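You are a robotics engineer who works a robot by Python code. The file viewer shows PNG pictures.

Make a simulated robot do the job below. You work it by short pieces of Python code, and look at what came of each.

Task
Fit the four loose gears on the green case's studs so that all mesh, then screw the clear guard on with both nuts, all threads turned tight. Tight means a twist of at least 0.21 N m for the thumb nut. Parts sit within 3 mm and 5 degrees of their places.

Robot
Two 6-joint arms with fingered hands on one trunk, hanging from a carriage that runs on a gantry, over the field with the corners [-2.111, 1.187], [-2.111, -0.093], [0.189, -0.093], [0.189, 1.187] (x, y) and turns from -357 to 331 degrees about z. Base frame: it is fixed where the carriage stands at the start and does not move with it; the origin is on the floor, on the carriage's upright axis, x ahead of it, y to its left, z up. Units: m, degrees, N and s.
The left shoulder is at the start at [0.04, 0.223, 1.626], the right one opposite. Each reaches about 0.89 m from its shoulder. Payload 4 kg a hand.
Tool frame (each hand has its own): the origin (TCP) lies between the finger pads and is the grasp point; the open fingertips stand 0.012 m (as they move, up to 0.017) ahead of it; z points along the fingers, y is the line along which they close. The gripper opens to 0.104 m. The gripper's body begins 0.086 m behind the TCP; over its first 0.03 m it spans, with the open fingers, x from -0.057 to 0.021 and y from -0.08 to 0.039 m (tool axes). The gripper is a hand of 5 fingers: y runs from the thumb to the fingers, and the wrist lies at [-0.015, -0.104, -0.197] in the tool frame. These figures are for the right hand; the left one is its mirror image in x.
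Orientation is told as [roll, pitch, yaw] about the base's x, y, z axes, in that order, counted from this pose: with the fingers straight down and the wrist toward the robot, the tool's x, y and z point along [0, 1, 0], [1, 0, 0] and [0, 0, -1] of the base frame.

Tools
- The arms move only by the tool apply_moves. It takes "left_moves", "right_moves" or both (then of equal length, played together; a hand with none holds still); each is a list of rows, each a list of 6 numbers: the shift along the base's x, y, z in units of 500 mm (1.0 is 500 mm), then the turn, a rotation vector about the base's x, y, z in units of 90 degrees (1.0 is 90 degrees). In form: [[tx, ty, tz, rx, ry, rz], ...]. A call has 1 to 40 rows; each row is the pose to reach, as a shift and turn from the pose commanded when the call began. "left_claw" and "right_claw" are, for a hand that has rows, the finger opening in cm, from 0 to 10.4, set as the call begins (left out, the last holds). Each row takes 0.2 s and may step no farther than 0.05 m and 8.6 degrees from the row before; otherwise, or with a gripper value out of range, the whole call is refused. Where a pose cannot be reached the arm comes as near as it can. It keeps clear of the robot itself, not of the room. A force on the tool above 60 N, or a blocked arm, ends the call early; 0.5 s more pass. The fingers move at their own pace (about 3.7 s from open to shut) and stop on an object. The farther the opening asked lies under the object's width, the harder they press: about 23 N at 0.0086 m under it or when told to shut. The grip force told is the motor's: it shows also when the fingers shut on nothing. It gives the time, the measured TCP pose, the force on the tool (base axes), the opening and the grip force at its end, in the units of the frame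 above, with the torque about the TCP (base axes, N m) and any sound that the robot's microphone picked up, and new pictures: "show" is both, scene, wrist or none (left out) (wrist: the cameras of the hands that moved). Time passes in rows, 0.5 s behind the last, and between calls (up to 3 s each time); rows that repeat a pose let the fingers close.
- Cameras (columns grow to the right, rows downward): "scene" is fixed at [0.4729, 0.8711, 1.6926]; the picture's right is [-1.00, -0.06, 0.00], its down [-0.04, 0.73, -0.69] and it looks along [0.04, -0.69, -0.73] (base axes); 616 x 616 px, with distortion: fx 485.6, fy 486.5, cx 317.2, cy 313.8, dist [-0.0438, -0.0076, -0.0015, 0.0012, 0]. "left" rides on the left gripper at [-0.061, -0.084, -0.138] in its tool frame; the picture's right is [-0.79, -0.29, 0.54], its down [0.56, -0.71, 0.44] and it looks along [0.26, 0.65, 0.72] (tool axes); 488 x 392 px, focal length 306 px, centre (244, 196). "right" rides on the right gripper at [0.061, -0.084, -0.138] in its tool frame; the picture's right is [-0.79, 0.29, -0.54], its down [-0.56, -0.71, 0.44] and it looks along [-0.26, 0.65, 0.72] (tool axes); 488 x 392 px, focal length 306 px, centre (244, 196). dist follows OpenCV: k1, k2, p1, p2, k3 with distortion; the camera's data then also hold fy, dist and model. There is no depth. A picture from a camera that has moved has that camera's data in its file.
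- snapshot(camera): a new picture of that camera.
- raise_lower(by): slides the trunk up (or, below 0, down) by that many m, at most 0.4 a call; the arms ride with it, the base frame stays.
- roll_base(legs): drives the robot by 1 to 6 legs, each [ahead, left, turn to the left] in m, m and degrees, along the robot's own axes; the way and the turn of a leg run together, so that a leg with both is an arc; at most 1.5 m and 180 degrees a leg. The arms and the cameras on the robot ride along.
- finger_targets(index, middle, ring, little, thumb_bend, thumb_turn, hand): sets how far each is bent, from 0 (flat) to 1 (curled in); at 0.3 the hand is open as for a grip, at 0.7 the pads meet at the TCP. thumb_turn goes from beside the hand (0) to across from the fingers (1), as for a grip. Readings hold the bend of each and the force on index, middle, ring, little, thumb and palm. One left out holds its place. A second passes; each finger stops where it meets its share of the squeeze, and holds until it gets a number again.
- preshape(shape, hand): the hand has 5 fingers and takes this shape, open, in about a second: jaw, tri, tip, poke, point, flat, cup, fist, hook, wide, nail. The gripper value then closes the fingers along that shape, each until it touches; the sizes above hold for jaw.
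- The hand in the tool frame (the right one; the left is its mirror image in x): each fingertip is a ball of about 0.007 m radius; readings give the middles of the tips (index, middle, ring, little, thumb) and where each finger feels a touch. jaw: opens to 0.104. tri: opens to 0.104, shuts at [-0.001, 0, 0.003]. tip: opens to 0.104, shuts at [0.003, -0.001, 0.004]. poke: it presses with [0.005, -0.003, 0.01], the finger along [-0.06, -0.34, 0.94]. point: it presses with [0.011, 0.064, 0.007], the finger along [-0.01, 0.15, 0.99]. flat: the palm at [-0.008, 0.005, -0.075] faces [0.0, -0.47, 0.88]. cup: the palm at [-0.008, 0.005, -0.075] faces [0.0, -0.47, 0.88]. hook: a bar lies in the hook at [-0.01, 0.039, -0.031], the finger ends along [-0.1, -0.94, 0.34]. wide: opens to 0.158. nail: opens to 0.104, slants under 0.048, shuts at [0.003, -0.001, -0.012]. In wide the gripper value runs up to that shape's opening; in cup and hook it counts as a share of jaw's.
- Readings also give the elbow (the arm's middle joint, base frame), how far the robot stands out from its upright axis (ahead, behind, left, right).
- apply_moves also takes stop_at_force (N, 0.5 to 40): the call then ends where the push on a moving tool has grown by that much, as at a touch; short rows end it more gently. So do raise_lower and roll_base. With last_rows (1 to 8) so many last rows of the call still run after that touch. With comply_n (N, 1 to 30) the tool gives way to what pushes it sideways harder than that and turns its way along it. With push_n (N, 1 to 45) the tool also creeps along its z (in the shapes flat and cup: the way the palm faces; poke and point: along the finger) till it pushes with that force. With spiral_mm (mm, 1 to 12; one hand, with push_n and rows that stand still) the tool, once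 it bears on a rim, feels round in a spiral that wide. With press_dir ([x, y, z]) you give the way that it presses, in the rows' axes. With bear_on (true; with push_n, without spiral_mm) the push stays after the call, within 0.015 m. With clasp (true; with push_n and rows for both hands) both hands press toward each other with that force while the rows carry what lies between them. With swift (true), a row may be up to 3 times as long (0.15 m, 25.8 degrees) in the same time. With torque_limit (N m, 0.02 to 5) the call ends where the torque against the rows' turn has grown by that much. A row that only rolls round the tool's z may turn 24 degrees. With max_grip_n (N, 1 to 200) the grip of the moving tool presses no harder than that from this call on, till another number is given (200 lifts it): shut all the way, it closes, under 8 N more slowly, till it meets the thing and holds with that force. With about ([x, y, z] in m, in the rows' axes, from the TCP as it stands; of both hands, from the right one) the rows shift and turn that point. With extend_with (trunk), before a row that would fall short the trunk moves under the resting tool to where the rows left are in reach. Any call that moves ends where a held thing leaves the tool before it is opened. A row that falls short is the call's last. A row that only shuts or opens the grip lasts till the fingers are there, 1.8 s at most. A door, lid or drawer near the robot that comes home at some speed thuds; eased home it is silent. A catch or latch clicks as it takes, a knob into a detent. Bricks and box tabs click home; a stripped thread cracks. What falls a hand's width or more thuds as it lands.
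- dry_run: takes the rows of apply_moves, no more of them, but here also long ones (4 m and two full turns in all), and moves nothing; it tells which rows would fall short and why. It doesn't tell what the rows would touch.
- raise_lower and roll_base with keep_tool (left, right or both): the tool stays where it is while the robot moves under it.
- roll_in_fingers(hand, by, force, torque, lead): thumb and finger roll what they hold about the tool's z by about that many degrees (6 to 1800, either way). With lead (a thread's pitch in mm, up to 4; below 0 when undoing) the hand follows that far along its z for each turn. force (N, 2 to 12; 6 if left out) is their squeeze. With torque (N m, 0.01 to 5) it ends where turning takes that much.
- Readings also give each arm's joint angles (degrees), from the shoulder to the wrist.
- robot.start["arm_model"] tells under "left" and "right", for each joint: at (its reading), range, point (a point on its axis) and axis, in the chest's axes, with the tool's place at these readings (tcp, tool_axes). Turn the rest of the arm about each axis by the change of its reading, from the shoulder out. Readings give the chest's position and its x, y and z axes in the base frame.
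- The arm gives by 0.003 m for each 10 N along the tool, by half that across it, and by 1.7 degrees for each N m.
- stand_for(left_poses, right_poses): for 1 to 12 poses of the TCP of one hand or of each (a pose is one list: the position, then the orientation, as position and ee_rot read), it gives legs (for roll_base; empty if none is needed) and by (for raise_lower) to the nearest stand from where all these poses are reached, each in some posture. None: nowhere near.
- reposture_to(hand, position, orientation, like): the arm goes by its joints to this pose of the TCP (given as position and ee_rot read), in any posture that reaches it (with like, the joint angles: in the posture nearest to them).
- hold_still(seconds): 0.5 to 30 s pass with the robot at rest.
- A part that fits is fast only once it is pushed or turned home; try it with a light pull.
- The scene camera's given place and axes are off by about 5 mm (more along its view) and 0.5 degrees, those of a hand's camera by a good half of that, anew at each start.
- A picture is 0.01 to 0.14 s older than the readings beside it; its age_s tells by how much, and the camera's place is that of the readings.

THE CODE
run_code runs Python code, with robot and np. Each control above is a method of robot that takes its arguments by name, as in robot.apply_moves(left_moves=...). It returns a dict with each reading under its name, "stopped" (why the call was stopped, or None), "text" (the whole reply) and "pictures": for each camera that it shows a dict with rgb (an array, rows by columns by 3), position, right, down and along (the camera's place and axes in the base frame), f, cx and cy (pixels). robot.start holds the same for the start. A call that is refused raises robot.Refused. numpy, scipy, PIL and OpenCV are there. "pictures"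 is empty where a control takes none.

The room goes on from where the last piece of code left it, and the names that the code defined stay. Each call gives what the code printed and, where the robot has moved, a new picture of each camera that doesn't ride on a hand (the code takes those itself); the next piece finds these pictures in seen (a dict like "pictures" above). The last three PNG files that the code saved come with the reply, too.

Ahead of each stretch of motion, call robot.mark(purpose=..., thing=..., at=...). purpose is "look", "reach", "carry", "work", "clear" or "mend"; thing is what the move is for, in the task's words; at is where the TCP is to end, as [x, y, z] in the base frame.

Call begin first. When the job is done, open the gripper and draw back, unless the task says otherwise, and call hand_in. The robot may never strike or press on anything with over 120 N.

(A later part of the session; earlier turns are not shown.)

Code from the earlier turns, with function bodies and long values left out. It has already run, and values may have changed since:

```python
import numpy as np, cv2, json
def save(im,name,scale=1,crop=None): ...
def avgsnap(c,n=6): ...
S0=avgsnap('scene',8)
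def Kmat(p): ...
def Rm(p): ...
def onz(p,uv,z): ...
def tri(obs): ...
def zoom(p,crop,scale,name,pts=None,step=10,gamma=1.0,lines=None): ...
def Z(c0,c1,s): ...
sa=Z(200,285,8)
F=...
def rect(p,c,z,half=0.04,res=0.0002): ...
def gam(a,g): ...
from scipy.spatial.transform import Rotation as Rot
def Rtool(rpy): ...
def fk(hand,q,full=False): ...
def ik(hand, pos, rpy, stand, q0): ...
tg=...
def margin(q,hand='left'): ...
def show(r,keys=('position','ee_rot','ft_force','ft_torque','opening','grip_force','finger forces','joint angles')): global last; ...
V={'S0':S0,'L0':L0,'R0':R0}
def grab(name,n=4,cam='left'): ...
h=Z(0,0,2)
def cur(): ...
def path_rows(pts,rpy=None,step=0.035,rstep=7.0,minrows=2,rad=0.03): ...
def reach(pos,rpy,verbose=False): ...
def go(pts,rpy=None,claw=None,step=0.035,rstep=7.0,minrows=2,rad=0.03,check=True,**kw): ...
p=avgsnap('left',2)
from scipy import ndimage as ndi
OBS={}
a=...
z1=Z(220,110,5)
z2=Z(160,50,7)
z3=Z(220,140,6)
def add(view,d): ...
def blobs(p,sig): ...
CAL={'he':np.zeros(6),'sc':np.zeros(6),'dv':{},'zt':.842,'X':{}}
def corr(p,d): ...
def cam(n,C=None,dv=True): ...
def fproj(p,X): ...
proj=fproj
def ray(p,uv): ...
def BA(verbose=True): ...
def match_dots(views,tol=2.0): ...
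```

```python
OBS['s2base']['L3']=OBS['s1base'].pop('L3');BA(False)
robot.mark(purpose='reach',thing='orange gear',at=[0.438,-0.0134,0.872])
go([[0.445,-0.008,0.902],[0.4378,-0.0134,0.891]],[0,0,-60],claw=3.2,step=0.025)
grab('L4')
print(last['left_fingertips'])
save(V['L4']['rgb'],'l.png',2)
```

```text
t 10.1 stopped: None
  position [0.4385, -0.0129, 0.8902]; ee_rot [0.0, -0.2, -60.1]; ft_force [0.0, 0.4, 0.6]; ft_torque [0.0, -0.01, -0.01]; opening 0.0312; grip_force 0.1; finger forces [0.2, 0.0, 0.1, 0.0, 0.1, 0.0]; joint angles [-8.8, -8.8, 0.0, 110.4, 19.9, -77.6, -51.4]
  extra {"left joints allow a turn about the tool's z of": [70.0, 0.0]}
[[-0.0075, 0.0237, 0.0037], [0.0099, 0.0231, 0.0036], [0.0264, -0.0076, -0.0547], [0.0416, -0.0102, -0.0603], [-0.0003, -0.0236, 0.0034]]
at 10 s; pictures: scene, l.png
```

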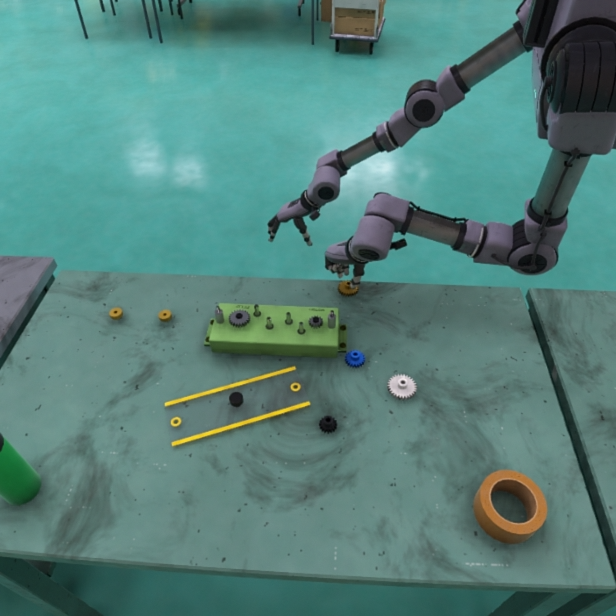

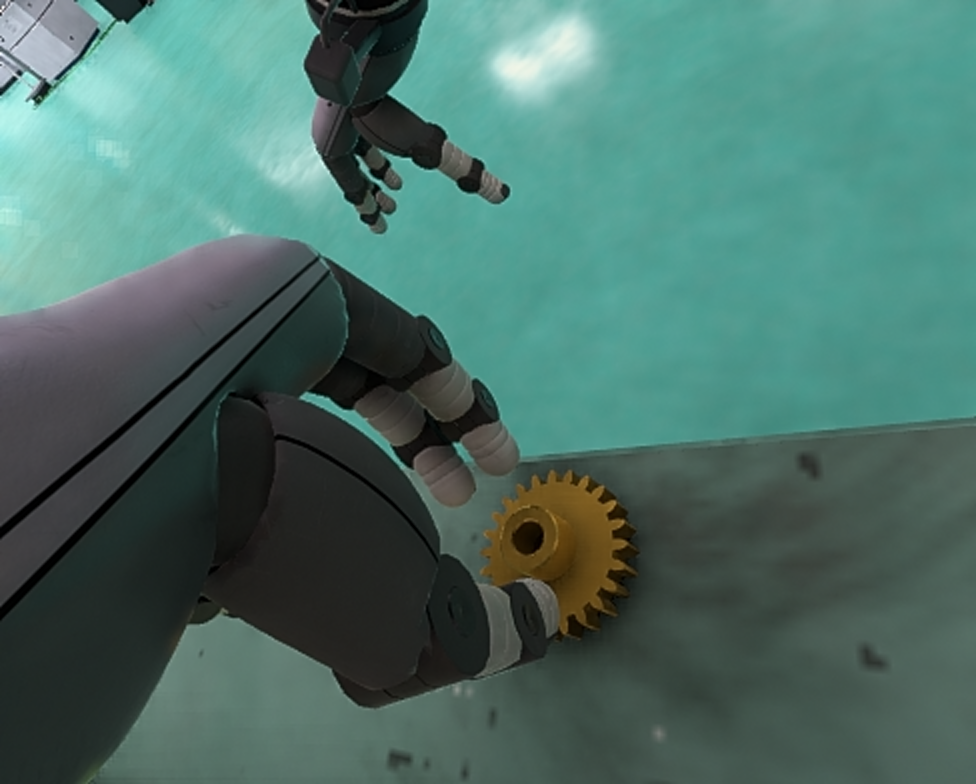

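```python
add('L4',dict(orange_top=h(528,537)))
match_dots(['L2','L1','L0','S0','L3','L4'],2.0);BA()
print(CAL['X']['orange_top'])
def circ(c,r,n=60,R=np.eye(3)):
    a=np.linspace(0,2*np.pi,n+1);return np.array(c)+np.c_[r*np.cos(a),r*np.sin(a),0*a]@R.T
def outline(N,ph):
    rp=N*.001;pts=[]
    for i in range(N):
        a=np.radians(ph)+2*np.pi*i/N;e=np.array([np.cos(a),np.sin(a),0]);t=np.array([-np.sin(a),np.cos(a),0])
        for r,w in [(rp-.0025,-.0016),(rp,-.0013),(rp+.002,-.0005),(rp+.002,.0005),(rp,.0013),(rp-.0025,.0016)]: pts.append(r*e+w*t)
    return np.array(pts+pts[:1])
def gear_lines(c,top,N,ph,R=np.eye(3),hh=.012,th=.010):
    top=np.array(top);up=R[:,2]
    return [proj(c,circ(top,.010,R=R)),proj(c,circ(top,.005,R=R)),proj(c,circ(top-hh*up,.010,R=R)),proj(c,top-hh*up+outline(N,ph)@R.T)]
def sample(c,X,ch=None):
    uv=proj(c,X);im=np.asarray(c['rgb'],float)
    return np.stack([ndi.map_coordinates(im[...,k],[uv[:,1],uv[:,0]],order=1,mode='nearest') for k in range(3)],-1)
def phase(c,ctr,N,feat,arc=(0,360),R=np.eye(3)):
    per=360/N;n=int((arc[1]-arc[0])/per+1e-6)
    a=np.radians(arc[0]+np.arange(n*24)*per/24);z=0
    for r in N*.001+np.array([-.001,0,.001]):
        s=feat(sample(c,np.array(ctr)+np.c_[r*np.cos(a),r*np.sin(a),0*a]@R.T));s=s-ndi.uniform_filter1d(s,24,mode='nearest')
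        z=z+(s*np.exp(1j*N*a)).mean()
    return np.degrees(np.angle(z))/N%per,abs(z)
def toolpose(n):
    p=V[n];Rc=np.array([[-0.2892,-0.7894,-0.5416],[-0.705,0.5583,-0.4372],[0.6474,0.2554,-0.7181]])
    return np.array(p['r']['left_position']),Rtool(p['r']['left_ee_rot'])
def tip_lines(n,c):
    P,R=toolpose(n);out=[]
    for i in (0,1,4):
        X=P+R@np.array(V[n]['r']['left_fingertips'][i]);out.append(proj(c,circ(X,.007,R=Rm(c).T)))
    return out
fo=lambda s:s[:,0]-s[:,2]
top=CAL['X']['orange_top']
for n,crop,arc in [('L3',(380,220,488,360),(0,360)),('L4',(195,205,335,335),(0,360))]:
    c=cam(n);ph,amp=phase(c,top-[0,0,.012],24,fo,arc);print(n,ph,amp)
    zoom(c,crop,7,n+'.png',lines=gear_lines(c,top,24,ph)+tip_lines(n,cam(n,dv=False)),gamma=.7)
```

```text
he [ 0.0192 -3.3171  1.7562] [-0.1766  0.0773  0.074 ] sd [1.3866 1.2623 1.4802] [0.0979 0.0903 0.1088]
sc [ 0.8369 -0.4735  5.3824] [0.1437 0.3532 0.1473]
zt 0.8494752130980315 0.002015486446506617
L0 129 med 0.1 max 0.79 [0.29 0.79 0.26] [-0.05 -0.01  0.02]
L1 80 med 0.1 max 0.5 [ 0.17 -0.9  -0.25] [ 0.04 -0.03 -0.08]
L2 45 med 0.11 max 0.8 [-0.73 -0.33  0.19] [ 0.01 -0.    0.08]
L3 12 med 0.07 max 0.31 [-0.04  0.34  0.03] [-0.05  0.01  0.02]
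L4 2 med 0.05 max 0.07 [ 0.31 -0.1  -0.11] [ 0.01  0.05 -0.02]
S0 124 med 0.1 max 0.8
[ 0.4388 -0.015   0.8735]
L3 3.685229352051285 52.00292392743017
L4 3.341807899515595 31.347892819005587
at 10 s; pictures: L3.png, L4.png
```

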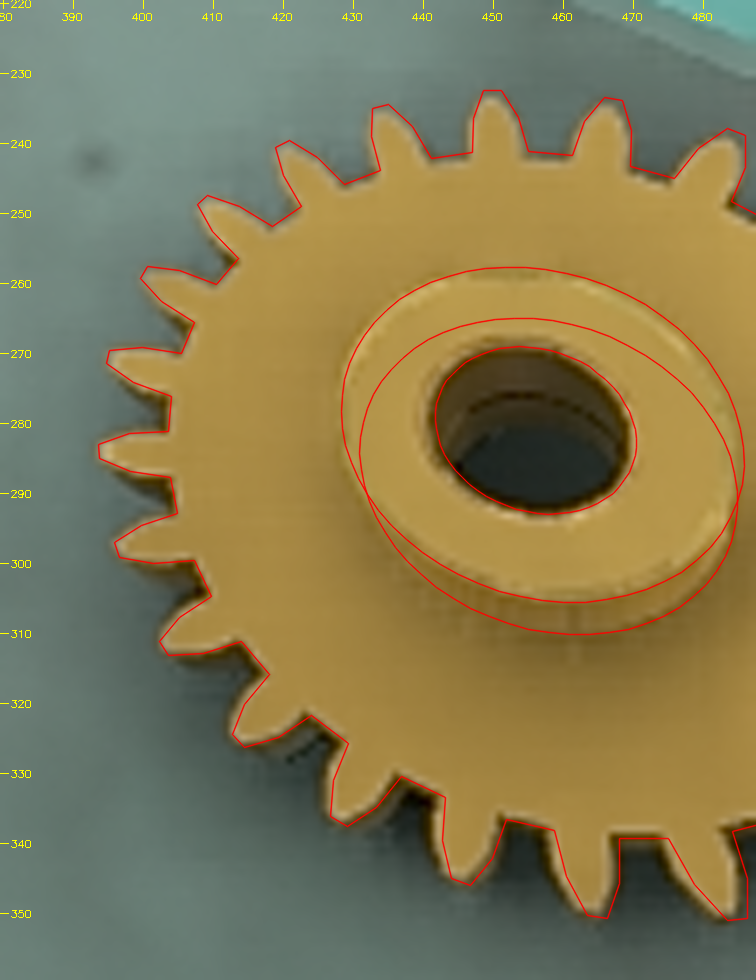

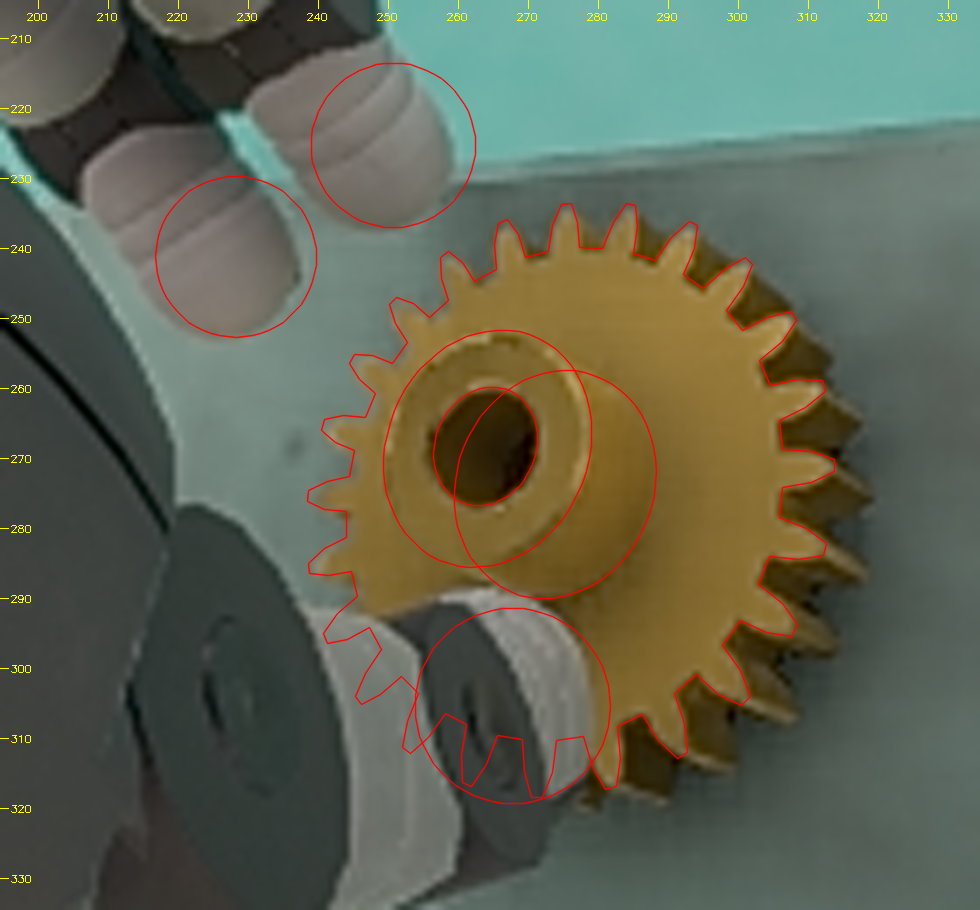

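```python
P,R=toolpose('L4')
TIPOFF=np.array([.0008,.0003,-.0005])
g=R.T@(top-P)-TIPOFF;print('gear in tool',g)
tgt=P+R@(g-np.array([.001,.001,0.0]));print(tgt)
go([tgt],None,step=0.006,stop_at_force=4)
grab('L5')
print(last['left_fingertips'])
zoom(V['L5'],(175,190,335,335),6,'l.png',gamma=.7)
```

```text
gear in tool [-0.0016  0.0017  0.0172]
[ 0.4366 -0.0148  0.873 ]
t 11.3 stopped: None
  position [0.4357, -0.0144, 0.8738]; ee_rot [0.1, -0.2, -60.0]; ft_force [0.0, 0.3, -0.1]; ft_torque [0.0, 0.02, 0.01]; opening 0.0312; grip_force 0.1; finger forces [0.0, 0.0, 0.0, 0.1, 0.0, 0.0]; joint angles [-9.0, -8.9, 0.0, 107.6, 20.1, -74.7, -52.5]
  extra {"left joints allow a turn about the tool's z of": [70.0, 0.0]}
[[-0.0075, 0.0237, 0.0037], [0.0099, 0.0231, 0.0036], [0.0264, -0.0076, -0.0547], [0.0416, -0.0102, -0.0603], [-0.0003, -0.0236, 0.0034]]
at 11 s; pictures: scene, l.png
```

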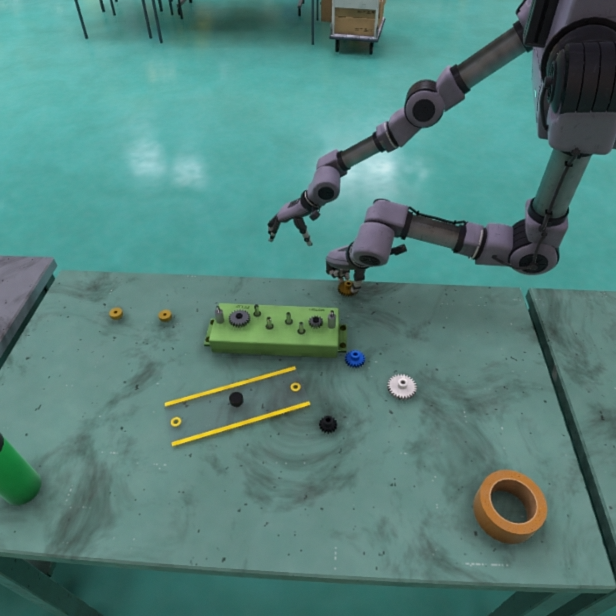

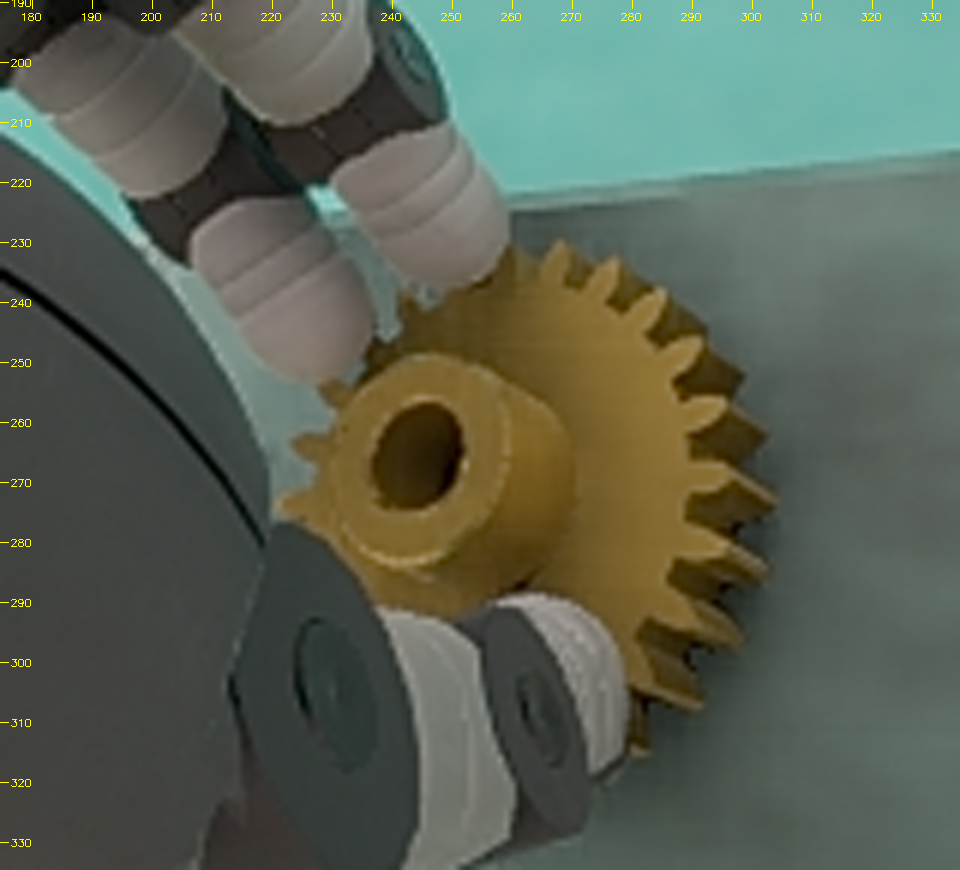

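```python
from scipy.optimize import minimize
def edge_model(N,hh=.012):
    # points and outward normals in the gear frame (origin: hub top centre)
    P=[];Nn=[];kind=[]
    o=outline(N,0)
    for a,b in zip(o[:-1],o[1:]):
        L=np.linalg.norm(b-a);n=max(1,int(round(L/.0009)))
        for t in (np.arange(n)+.5)/n:
            d=(b-a)/L;P.append(a+(b-a)*t+[0,0,-hh]);Nn.append([d[1],-d[0],0]);kind.append(0)
    for a in np.linspace(0,2*np.pi,48,endpoint=False):
        e=np.array([np.cos(a),np.sin(a),0]);P.append(.005*e);Nn.append(-e);kind.append(1)
    return np.array(P),np.array(Nn),np.array(kind)
def fit_gear(c,top,N,ph,feat,free=(0,1,3),hh=.012,bore=True,sat=30,mask=None):
    # x: dx,dy,dz(mm),phase(deg),tiltx,tilty(deg)
    P,Nn,kind=edge_model(N,hh)
    if not bore: P,Nn,kind=P[kind==0],Nn[kind==0],kind[kind==0]
    im=feat(np.asarray(c['rgb'],float).reshape(-1,3)).reshape(c['rgb'].shape[:2]);co=ndi.spline_filter(im)
    free=list(free)
    def pose(x):
        f=np.zeros(6);f[free]=x
        Rt=Rot.from_rotvec(np.radians([f[4],f[5],0])).as_matrix()
        return np.array(top)+f[:3]*1e-3,ph+f[3],Rt
    def cost(x,d):
        t,p,Rt=pose(x);R=Rt@Rot.from_euler('z',p,degrees=True).as_matrix()
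        a=proj(c,t+(P-d*Nn)@R.T);b=proj(c,t+(P+d*Nn)@R.T)
        s=ndi.map_coordinates(co,[a[:,1],a[:,0]],prefilter=False,mode='nearest')-ndi.map_coordinates(co,[b[:,1],b[:,0]],prefilter=False,mode='nearest')
        return -np.tanh(s/sat).mean()
    best=None
    for p0 in np.array([0,-.25,.25,.5])*360/N:
        x=np.zeros(len(free))
        if 3 in free: x[free.index(3)]=p0
        for d in (.0009,.0004):
            s=minimize(cost,x,args=(d,),method='Nelder-Mead',options=dict(initial_simplex=np.vstack([x,x+np.eye(len(x))*(.8 if d>.0005 else .3)]),xatol=.01,fatol=1e-5,maxiter=1500));x=s.x
        if best is None or s.fun<best.fun: best=s
    t,p,Rt=pose(best.x)
    return t,p%(360/N),Rt,-best.fun
fr=lambda s:s[:,0]-s[:,2]
c=cam('L5');zz=Z(175,190,6);t0=onz(c,zz(418,456),.8735)
for free in [(0,1,3),(0,1,2,3,4,5)]:
    t,p,Rt,sc_=fit_gear(c,t0,24,3.5,fr,free);print(t,p,np.degrees(Rot.from_matrix(Rt).as_rotvec()),sc_)
    zoom(c,(195,210,325,335),7,'f%d.png'%len(free),lines=gear_lines(c,t,24,p,Rt),gamma=.7)
t,p,Rt,sc_=fit_gear(cam('L4'),top,24,3.5,fr,(0,1,2,3,4,5));print('L4',t,p,np.degrees(Rot.from_matrix(Rt).as_rotvec()),sc_)
```

```text
[ 0.4359 -0.0149  0.8735] 3.596456450153007 [0. 0. 0.] 0.3683157158359685
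[ 0.437  -0.0153  0.872 ] 3.6059045083461037 [0.5714 1.1539 0.    ] 0.38925405595032947
L4 [ 0.4391 -0.0151  0.8728] 3.5404437350414146 [0.3578 0.6336 0.    ] 0.5791218366824918
at 11 s; pictures: f3.png, f6.png
```

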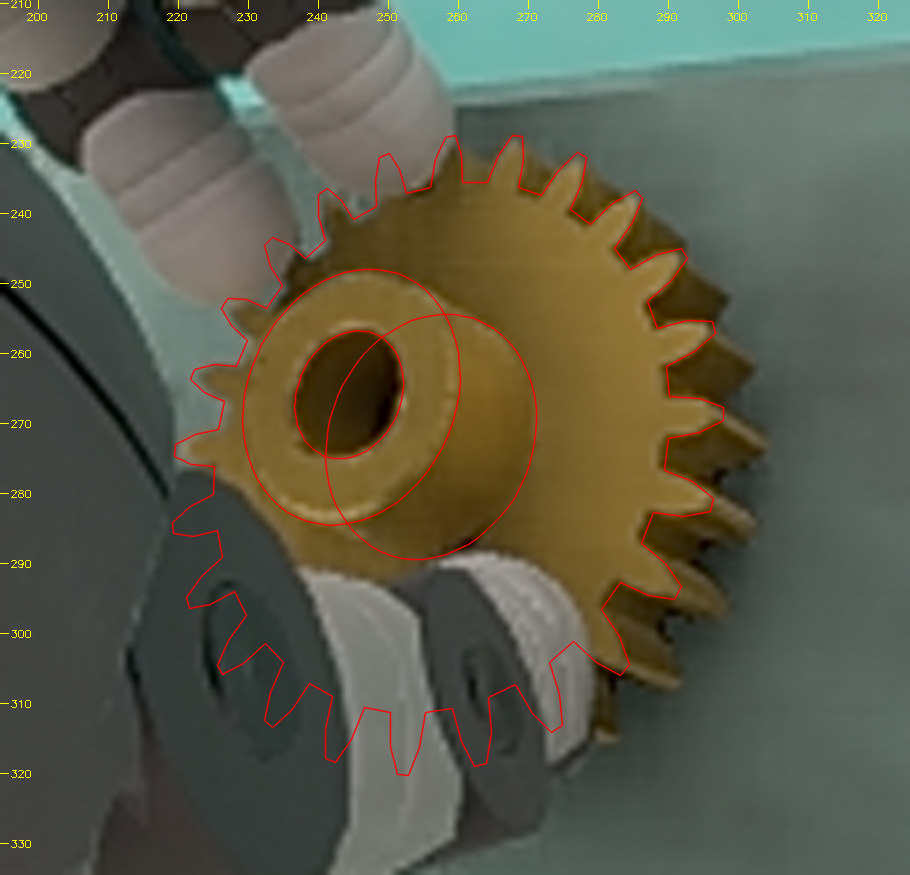

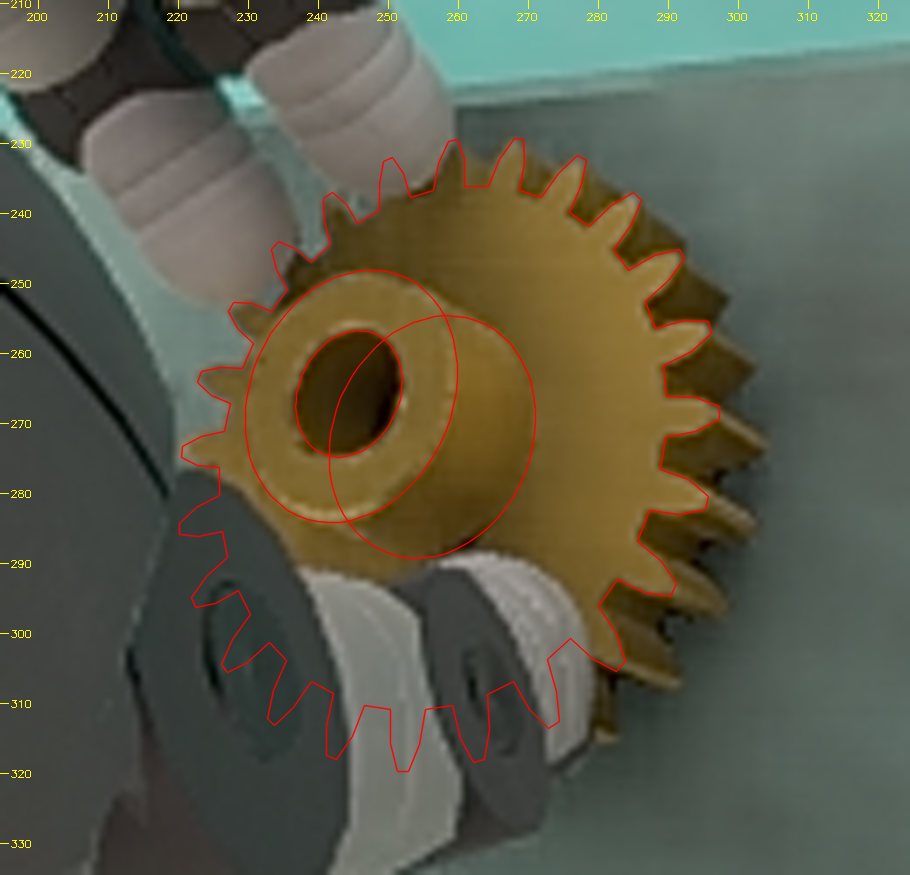

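```python
r=robot.apply_moves(left_moves=[[0,0,-.002,0,0,0]]+[[0,0,-.003,0,0,0]]*4,left_claw=0,max_grip_n=14);show(r);print(r['left_fingertips'])
grab('L6')
c=cam('L6')
t,p,Rt,sc_=fit_gear(c,[.437,-.0153,.872],24,3.5,fr,(0,1,2,3,4,5));print(t,p,np.degrees(Rot.from_matrix(Rt).as_rotvec()),sc_)
zoom(c,(195,210,325,335),7,'f.png',lines=gear_lines(c,t,24,p,Rt),gamma=.7)
# motor and feed gear phases
fg=lambda s:(s[:,2]-s[:,1])+0.3*s[:,0]
for n in ['L0','L1','L2']:
    c=cam(n)
    for k,N in [('motorhex',14),('feedhex',22)]:
        t0=CAL['X'][k]+[0,0,.012-.004]
        t,p,Rt,sc_=fit_gear(c,t0,N,0,fg,(0,1,3),bore=False);print(n,k,t-t0,p,sc_)
        if n=='L1':
            u,v=proj(c,t-[0,0,.012])[0].astype(int);zoom(c,(u-25,v-25,u+25,v+25),12,k+'.png',lines=gear_lines(c,t,N,p)[3:],gamma=.7)
```

```text
t 12.9 stopped: None
  position [0.4363, -0.0173, 0.8722]; ee_rot [0.1, -0.2, -60.0]; ft_force [-0.2, 0.5, 0.3]; ft_torque [0.0, 0.0, 0.0]; opening 0.0163; grip_force 10.1; finger forces [2.6, 3.9, 0.0, 0.0, 6.5, 0.0]; joint angles [-9.0, -9.0, 0.0, 107.3, 20.0, -74.4, -52.6]
  extra {'left_mean force': [0.01, -0.21, 1.15], 'left_touch': [[-0.0032, 0.0069, 0.0027], [0.0078, 0.0079, 0.0031], None, None, [0.0005, -0.0112, 0.0035]], 'right_mean force': [0.03, -0.29, 0.19], "left joints allow a turn about the tool's z of": [70.0, 0.0]}
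[[-0.0061, 0.012, 0.0035], [0.0096, 0.012, 0.0031], [0.0263, -0.006, -0.0573], [0.0423, -0.0096, -0.0627], [0.0005, -0.0153, 0.0023]]
[ 0.4385 -0.0147  0.8737] 4.03404449085587 [1.1602 0.9335 0.    ] 0.2959893391751753
L0 motorhex [-0.0002 -0.0005  0.    ] 23.290916817035118 0.1819021199613911
L0 feedhex [0.0001 0.0005 0.    ] 13.202804553969983 0.16504565597008364
L1 motorhex [0.0001 0.0006 0.    ] 2.258059202844044 0.18562488510453037
L1 feedhex [ 0.0001 -0.0003  0.    ] 11.951529219980847 0.1762926384515133
L2 motorhex [0.0004 0.0003 0.    ] 1.0224933842023298 0.25319896315035567
L2 feedhex [-0.      0.0002  0.    ] 12.746325164681036 0.20665780566312225
at 13 s; pictures: scene, f.png, motorhex.png, feedhex.png
```

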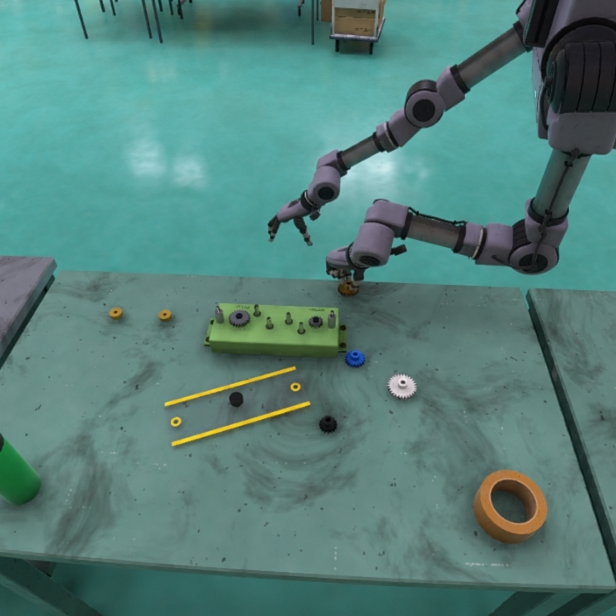

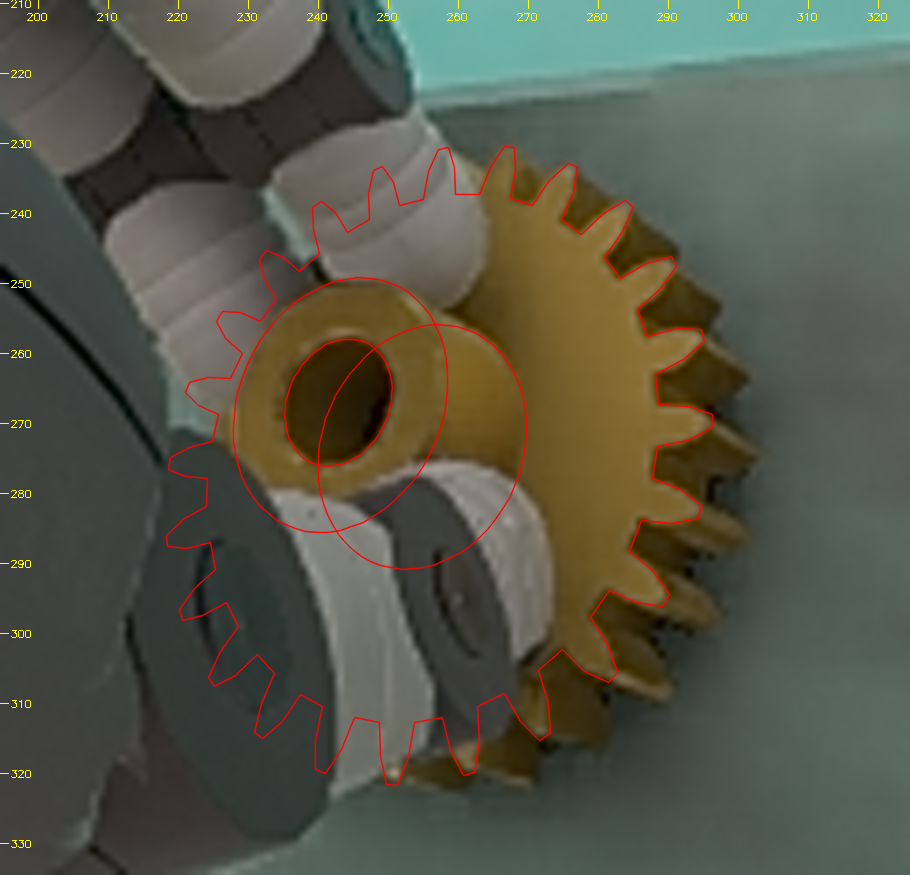

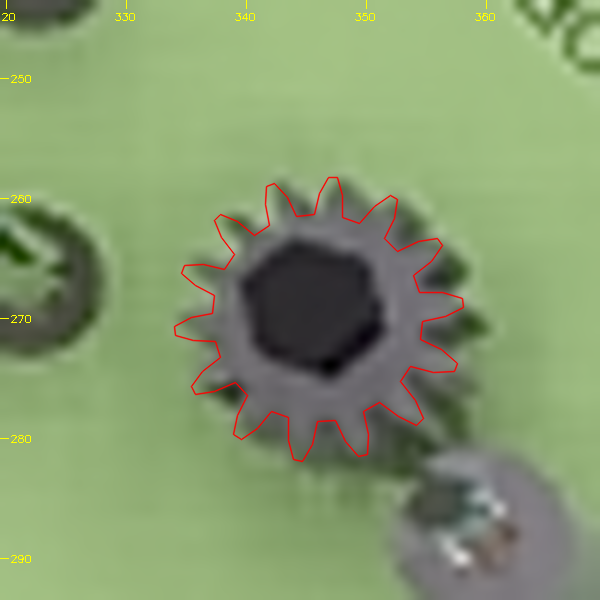

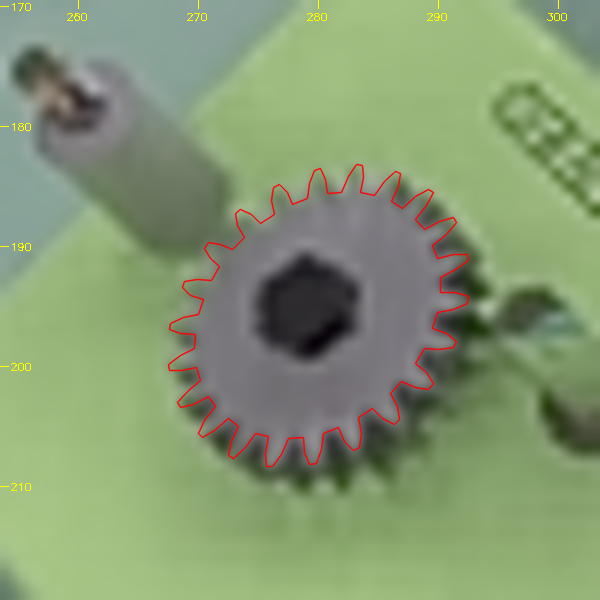

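```python
import inspect
EST={'p':np.array([.4362,-.0155,.8721]),'e':np.array([.05,-.15,-60.0]),'var':.4}
def cur(): return EST['p'].copy(),EST['e'].copy()
def track(r,row=None):
    m=np.array(r['left_position']);me=np.array(r['left_ee_rot'])
    if row is None or r['stopped']:
        EST['p']=m;EST['e']=me;EST['var']=1.;return
    d=np.array(row[:3])*.5;rv=np.array(row[3:])*90
    p=EST['p']+d;e=(Rot.from_rotvec(np.radians(rv))*Rot.from_euler('xyz',EST['e'],degrees=True)).as_euler('xyz',degrees=True)
    var=EST['var']+.02+(np.linalg.norm(d)/.4)**2
    if np.linalg.norm(m-p)>.005: var=100
    k=var/(var+1);EST['p']=p+k*(m-p);EST['e']=e+k*(me-e);EST['var']=var*(1-k)
def mv(rows,claw=None,**kw):
    if claw is not None: kw['left_claw']=claw
    rows=[[float(x) for x in w] for w in rows]
    r=robot.apply_moves(left_moves=rows,**kw);show(r);track(r,None if ('push_n' in kw or 'comply_n' in kw) else rows[-1]);print('  est',EST['p'],EST['e']);return r
def go(pts,rpy=None,claw=None,step=0.035,rstep=7.0,minrows=2,rad=0.03,check=True,**kw):
    rows=path_rows(pts,rpy,step,rstep,minrows,rad)
    if check:
        d=robot.dry_run(left_moves=rows)
        if 'left hand would fall short' in d: raise RuntimeError(d['text'])
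    return mv(rows,claw,**kw)
def grab(name,n=4,cam='left'):
    p=avgsnap(cam,n);p['r']={k:v for k,v in last.items() if k!='pictures'};p['est']=cur();V[name]=p;return p
def meshphase(c1,N1,ph1,c2,N2):
    th=np.degrees(np.arctan2(c2[1]-c1[1],c2[0]-c1[0]));f1=(ph1-th)*N1/360
    return (th+180+(0.5-f1)*360/N2)%(360/N2)
X=CAL['X'];print(meshphase(X['motorhex'],14,1.5,X['s1base'],24),X['s1base'],X['s1top'])
yaw=-12.7;s1=(X['s1base']+X['s1top'])/2
tgt=s1-Rtool([0,0,yaw])@np.array([.0018,-.001,0]);tgt[2]=.954;print(tgt)
robot.mark(purpose='carry',thing='orange gear',at=[float(tgt[0]),float(tgt[1]),0.918])
p0=cur()[0]
go([[p0[0]+.002,p0[1]+.004,.965],[tgt[0],tgt[1],.982],tgt],[0,0,yaw],step=.035,rad=.04)
grab('L7');grab('S7',4,'scene')
save(V['L7']['rgb'],'l.png',2)
```

```text
6.25421777992554 [0.5415 0.1679 0.8948] [0.5413 0.1679 0.9194]
[0.542  0.1659 0.954 ]
Traceback (most recent call last):
  File "code20", line 34, in <module>
    go([[p0[0]+.002,p0[1]+.004,.965],[tgt[0],tgt[1],.982],tgt],[0,0,yaw],step=.035,rad=.04)
    ~~^^^^^^^^^^^^^^^^^^^^^^^^^^^^^^^^^^^^^^^^^^^^^^^^^^^^^^^^^^^^^^^^^^^^^^^^^^^^^^^^^^^^^
  File "code20", line 22, in go
    if 'left hand would fall short' in d: raise RuntimeError(d['text'])
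                                          ^^^^^^^^^^^^^^^^^^^^^^^^^^^^^
RuntimeError: left hand would fall short: row 2, 3, 4 (row 2: the arm would meet the robot's body; short by 0.005 m and 1.0 degrees; another posture of the arm reaches the last pose; with extend_with the robot looks for a place from which the rows are in reach)
left fingertips at the last pose, as now bent (base frame): [[0.551, 0.157, 0.951], [0.556, 0.173, 0.951], [0.541, 0.192, 1.011], [0.541, 0.209, 1.017], [0.526, 0.169, 0.952]]
at 13 s; pictures: scene
```

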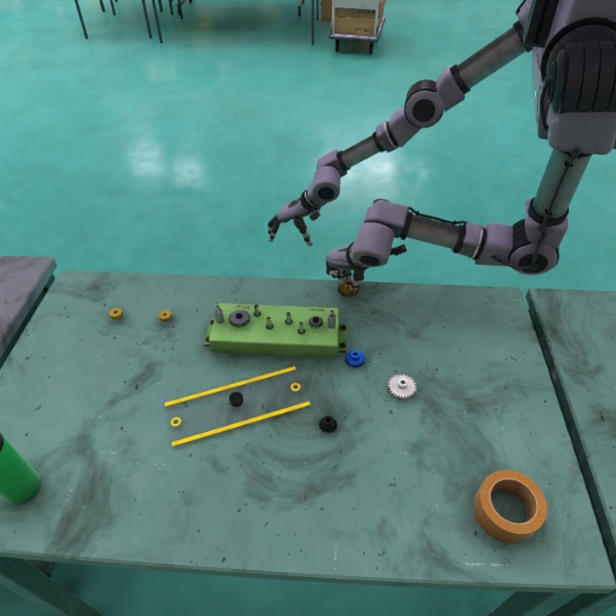

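```python
_pr=path_rows
def go(pts,rpy=None,claw=None,step=0.035,rstep=7.0,minrows=2,rad=0.03,check=True,win=(0,1),**kw):
    rows=np.array(_pr(pts,rpy,step,rstep*(win[1]-win[0]),minrows,rad))
    n=len(rows);t=np.clip((np.arange(1,n+1)/n-win[0])/(win[1]-win[0]),0,1);u=0.5*t+0.5*(3*t*t-2*t**3)
    rows[:,3:]=u[:,None]*rows[-1,3:];rows=rows.tolist()
    if check:
        d=robot.dry_run(left_moves=rows)
        if 'left hand would fall short' in d: raise RuntimeError(d['text'])
    return mv(rows,claw,**kw)
go([[p0[0]+.002,p0[1]+.002,.905],[.475,.04,.975],[tgt[0],tgt[1],.98],tgt],[0,0,yaw],step=.035,rad=.04,win=(.25,1))
grab('L7');grab('S7',4,'scene')
save(V['L7']['rgb'],'l.png',2)
```

```text
t 15.8 stopped: None
  position [0.5432, 0.1628, 0.954]; ee_rot [-0.1, -0.3, -12.6]; ft_force [1.0, -0.7, -2.4]; ft_torque [0.0, 0.0, 0.0]; opening 0.013; grip_force 14.2; finger forces [4.8, 7.2, 0.1, 0.0, 11.6, 0.1]; joint angles [-5.5, 16.7, 0.0, 111.4, 13.5, -67.9, 6.0]
  extra {'left_touch': [[-0.0032, 0.0069, 0.0043], [0.0077, 0.0079, 0.004], None, None, [0.0011, -0.0103, 0.0035]], "left joints allow a turn about the tool's z of": [110.0, -120.0]}
  est [0.5425 0.1646 0.954 ] [ -0.0424  -0.1273 -12.6576]
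at 16 s; pictures: scene, l.png
```

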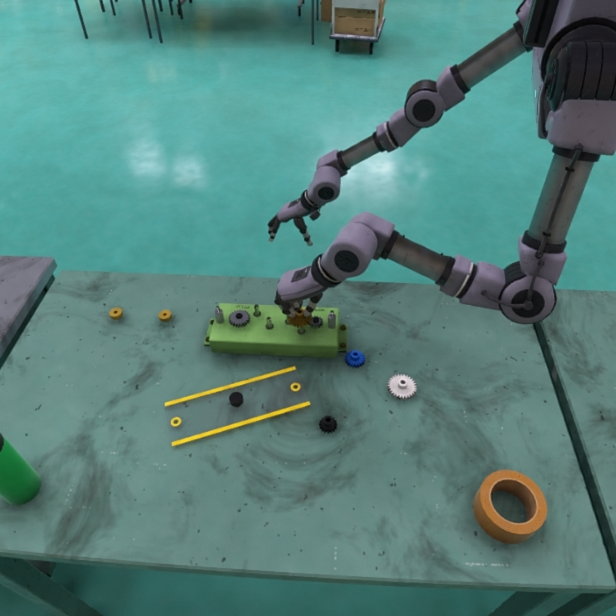

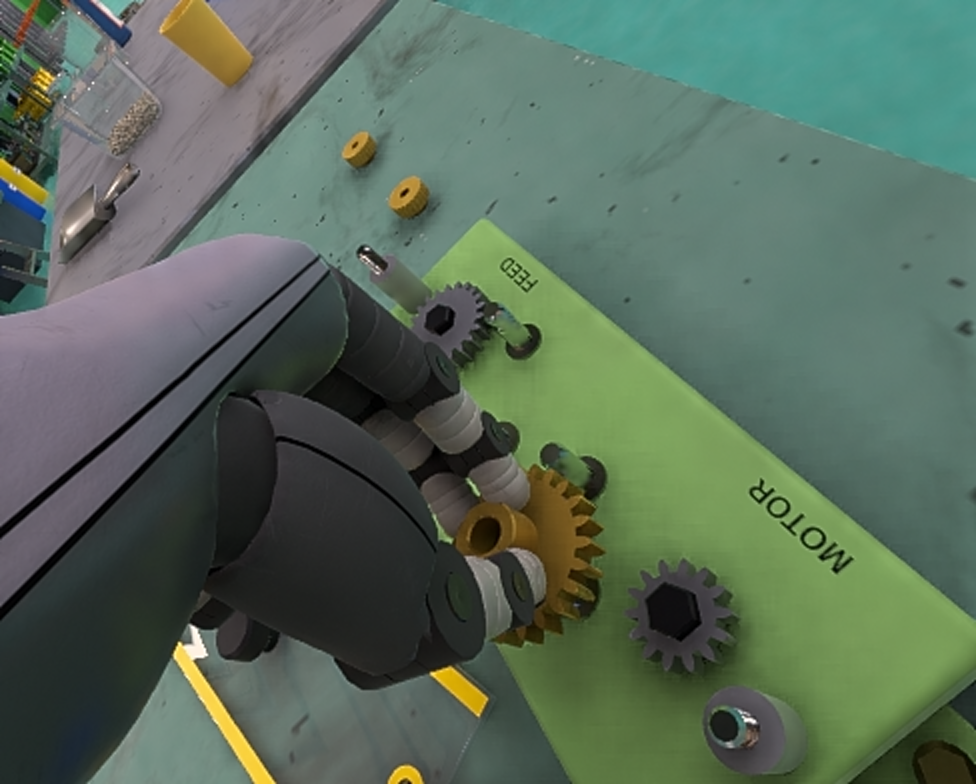

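```python
print(last['left_fingertips'])
zoom(V['L7'],(160,55,320,255),5,'a.png',gamma=.7)
zoom(V['L7'],(290,260,420,392),7,'b.png',gamma=.7)
c=cam('L7')
t0=onz(c,h(484,535),.954)
def fit_gear(c,top,N,ph,feat,free=(0,1,3),hh=.012,bore=True,sat=30,tilt0=(0,0),multi=True):
    P,Nn,kind=edge_model(N,hh)
    if not bore: P,Nn,kind=P[kind==0],Nn[kind==0],kind[kind==0]
    im=feat(np.asarray(c['rgb'],float).reshape(-1,3)).reshape(c['rgb'].shape[:2]);co=ndi.spline_filter(im)
    free=list(free)
    def pose(x):
        f=np.zeros(6);f[free]=x
        Rt=Rot.from_rotvec(np.radians([f[4]+tilt0[0],f[5]+tilt0[1],0])).as_matrix()
        return np.array(top)+f[:3]*1e-3,ph+f[3],Rt
    def cost(x,d):
        t,p,Rt=pose(x);R=Rt@Rot.from_euler('z',p,degrees=True).as_matrix()
        a=proj(c,t+(P-d*Nn)@R.T);b=proj(c,t+(P+d*Nn)@R.T)
        s=ndi.map_coordinates(co,[a[:,1],a[:,0]],prefilter=False,mode='nearest')-ndi.map_coordinates(co,[b[:,1],b[:,0]],prefilter=False,mode='nearest')
        return -np.tanh(s/sat).mean()
    best=None
    for p0 in np.array([0,-.25,.25,.5] if multi else [0])*360/N:
        x=np.zeros(len(free))
        if 3 in free: x[free.index(3)]=p0
        for d in (.0009,.0004,.00041):
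            s=minimize(cost,x,args=(d,),method='Nelder-Mead',options=dict(initial_simplex=np.vstack([x,x+np.eye(len(x))*(.8 if d>.0005 else .4)]),xatol=.01,fatol=1e-5,maxiter=1500));x=s.x
        if best is None or s.fun<best.fun: best=s
    t,p,Rt=pose(best.x)
    return t,p%(360/N),Rt,-best.fun
res=[fit_gear(c,t0,24,6.3,fr,(0,1,2,3,4,5),tilt0=t_) for t_ in [(0,0),(-8,0),(0,8),(-8,8)]]
for t,p,Rt,sc_ in res: print(t,p,np.degrees(Rot.from_matrix(Rt).as_rotvec()),sc_)
t,p,Rt,sc_=max(res,key=lambda a:a[3])
zoom(c,(205,215,325,335),7,'f.png',lines=gear_lines(c,t,24,p,Rt),gamma=.7)
```

```text
[[-0.0061, 0.0104, 0.0041], [0.0106, 0.0116, 0.0047], [0.0266, -0.004, -0.0655], [0.0434, -0.0062, -0.0709], [0.0003, -0.0144, 0.0016]]
[0.5431 0.1653 0.9555] 7.927180415808241 [1.5133 4.4847 0.    ] 0.2487202616325326
[0.5443 0.1655 0.9537] 1.8241586673642027 [-6.5288  1.6535  0.    ] 0.23396005101011963
[0.5431 0.1653 0.9555] 7.925548957602894 [1.5098 4.4815 0.    ] 0.24872022428064225
[0.5443 0.1655 0.9537] 1.8240205069918467 [-6.5319  1.6567  0.    ] 0.2339600670741119
at 16 s; pictures: a.png, b.png, f.png
```

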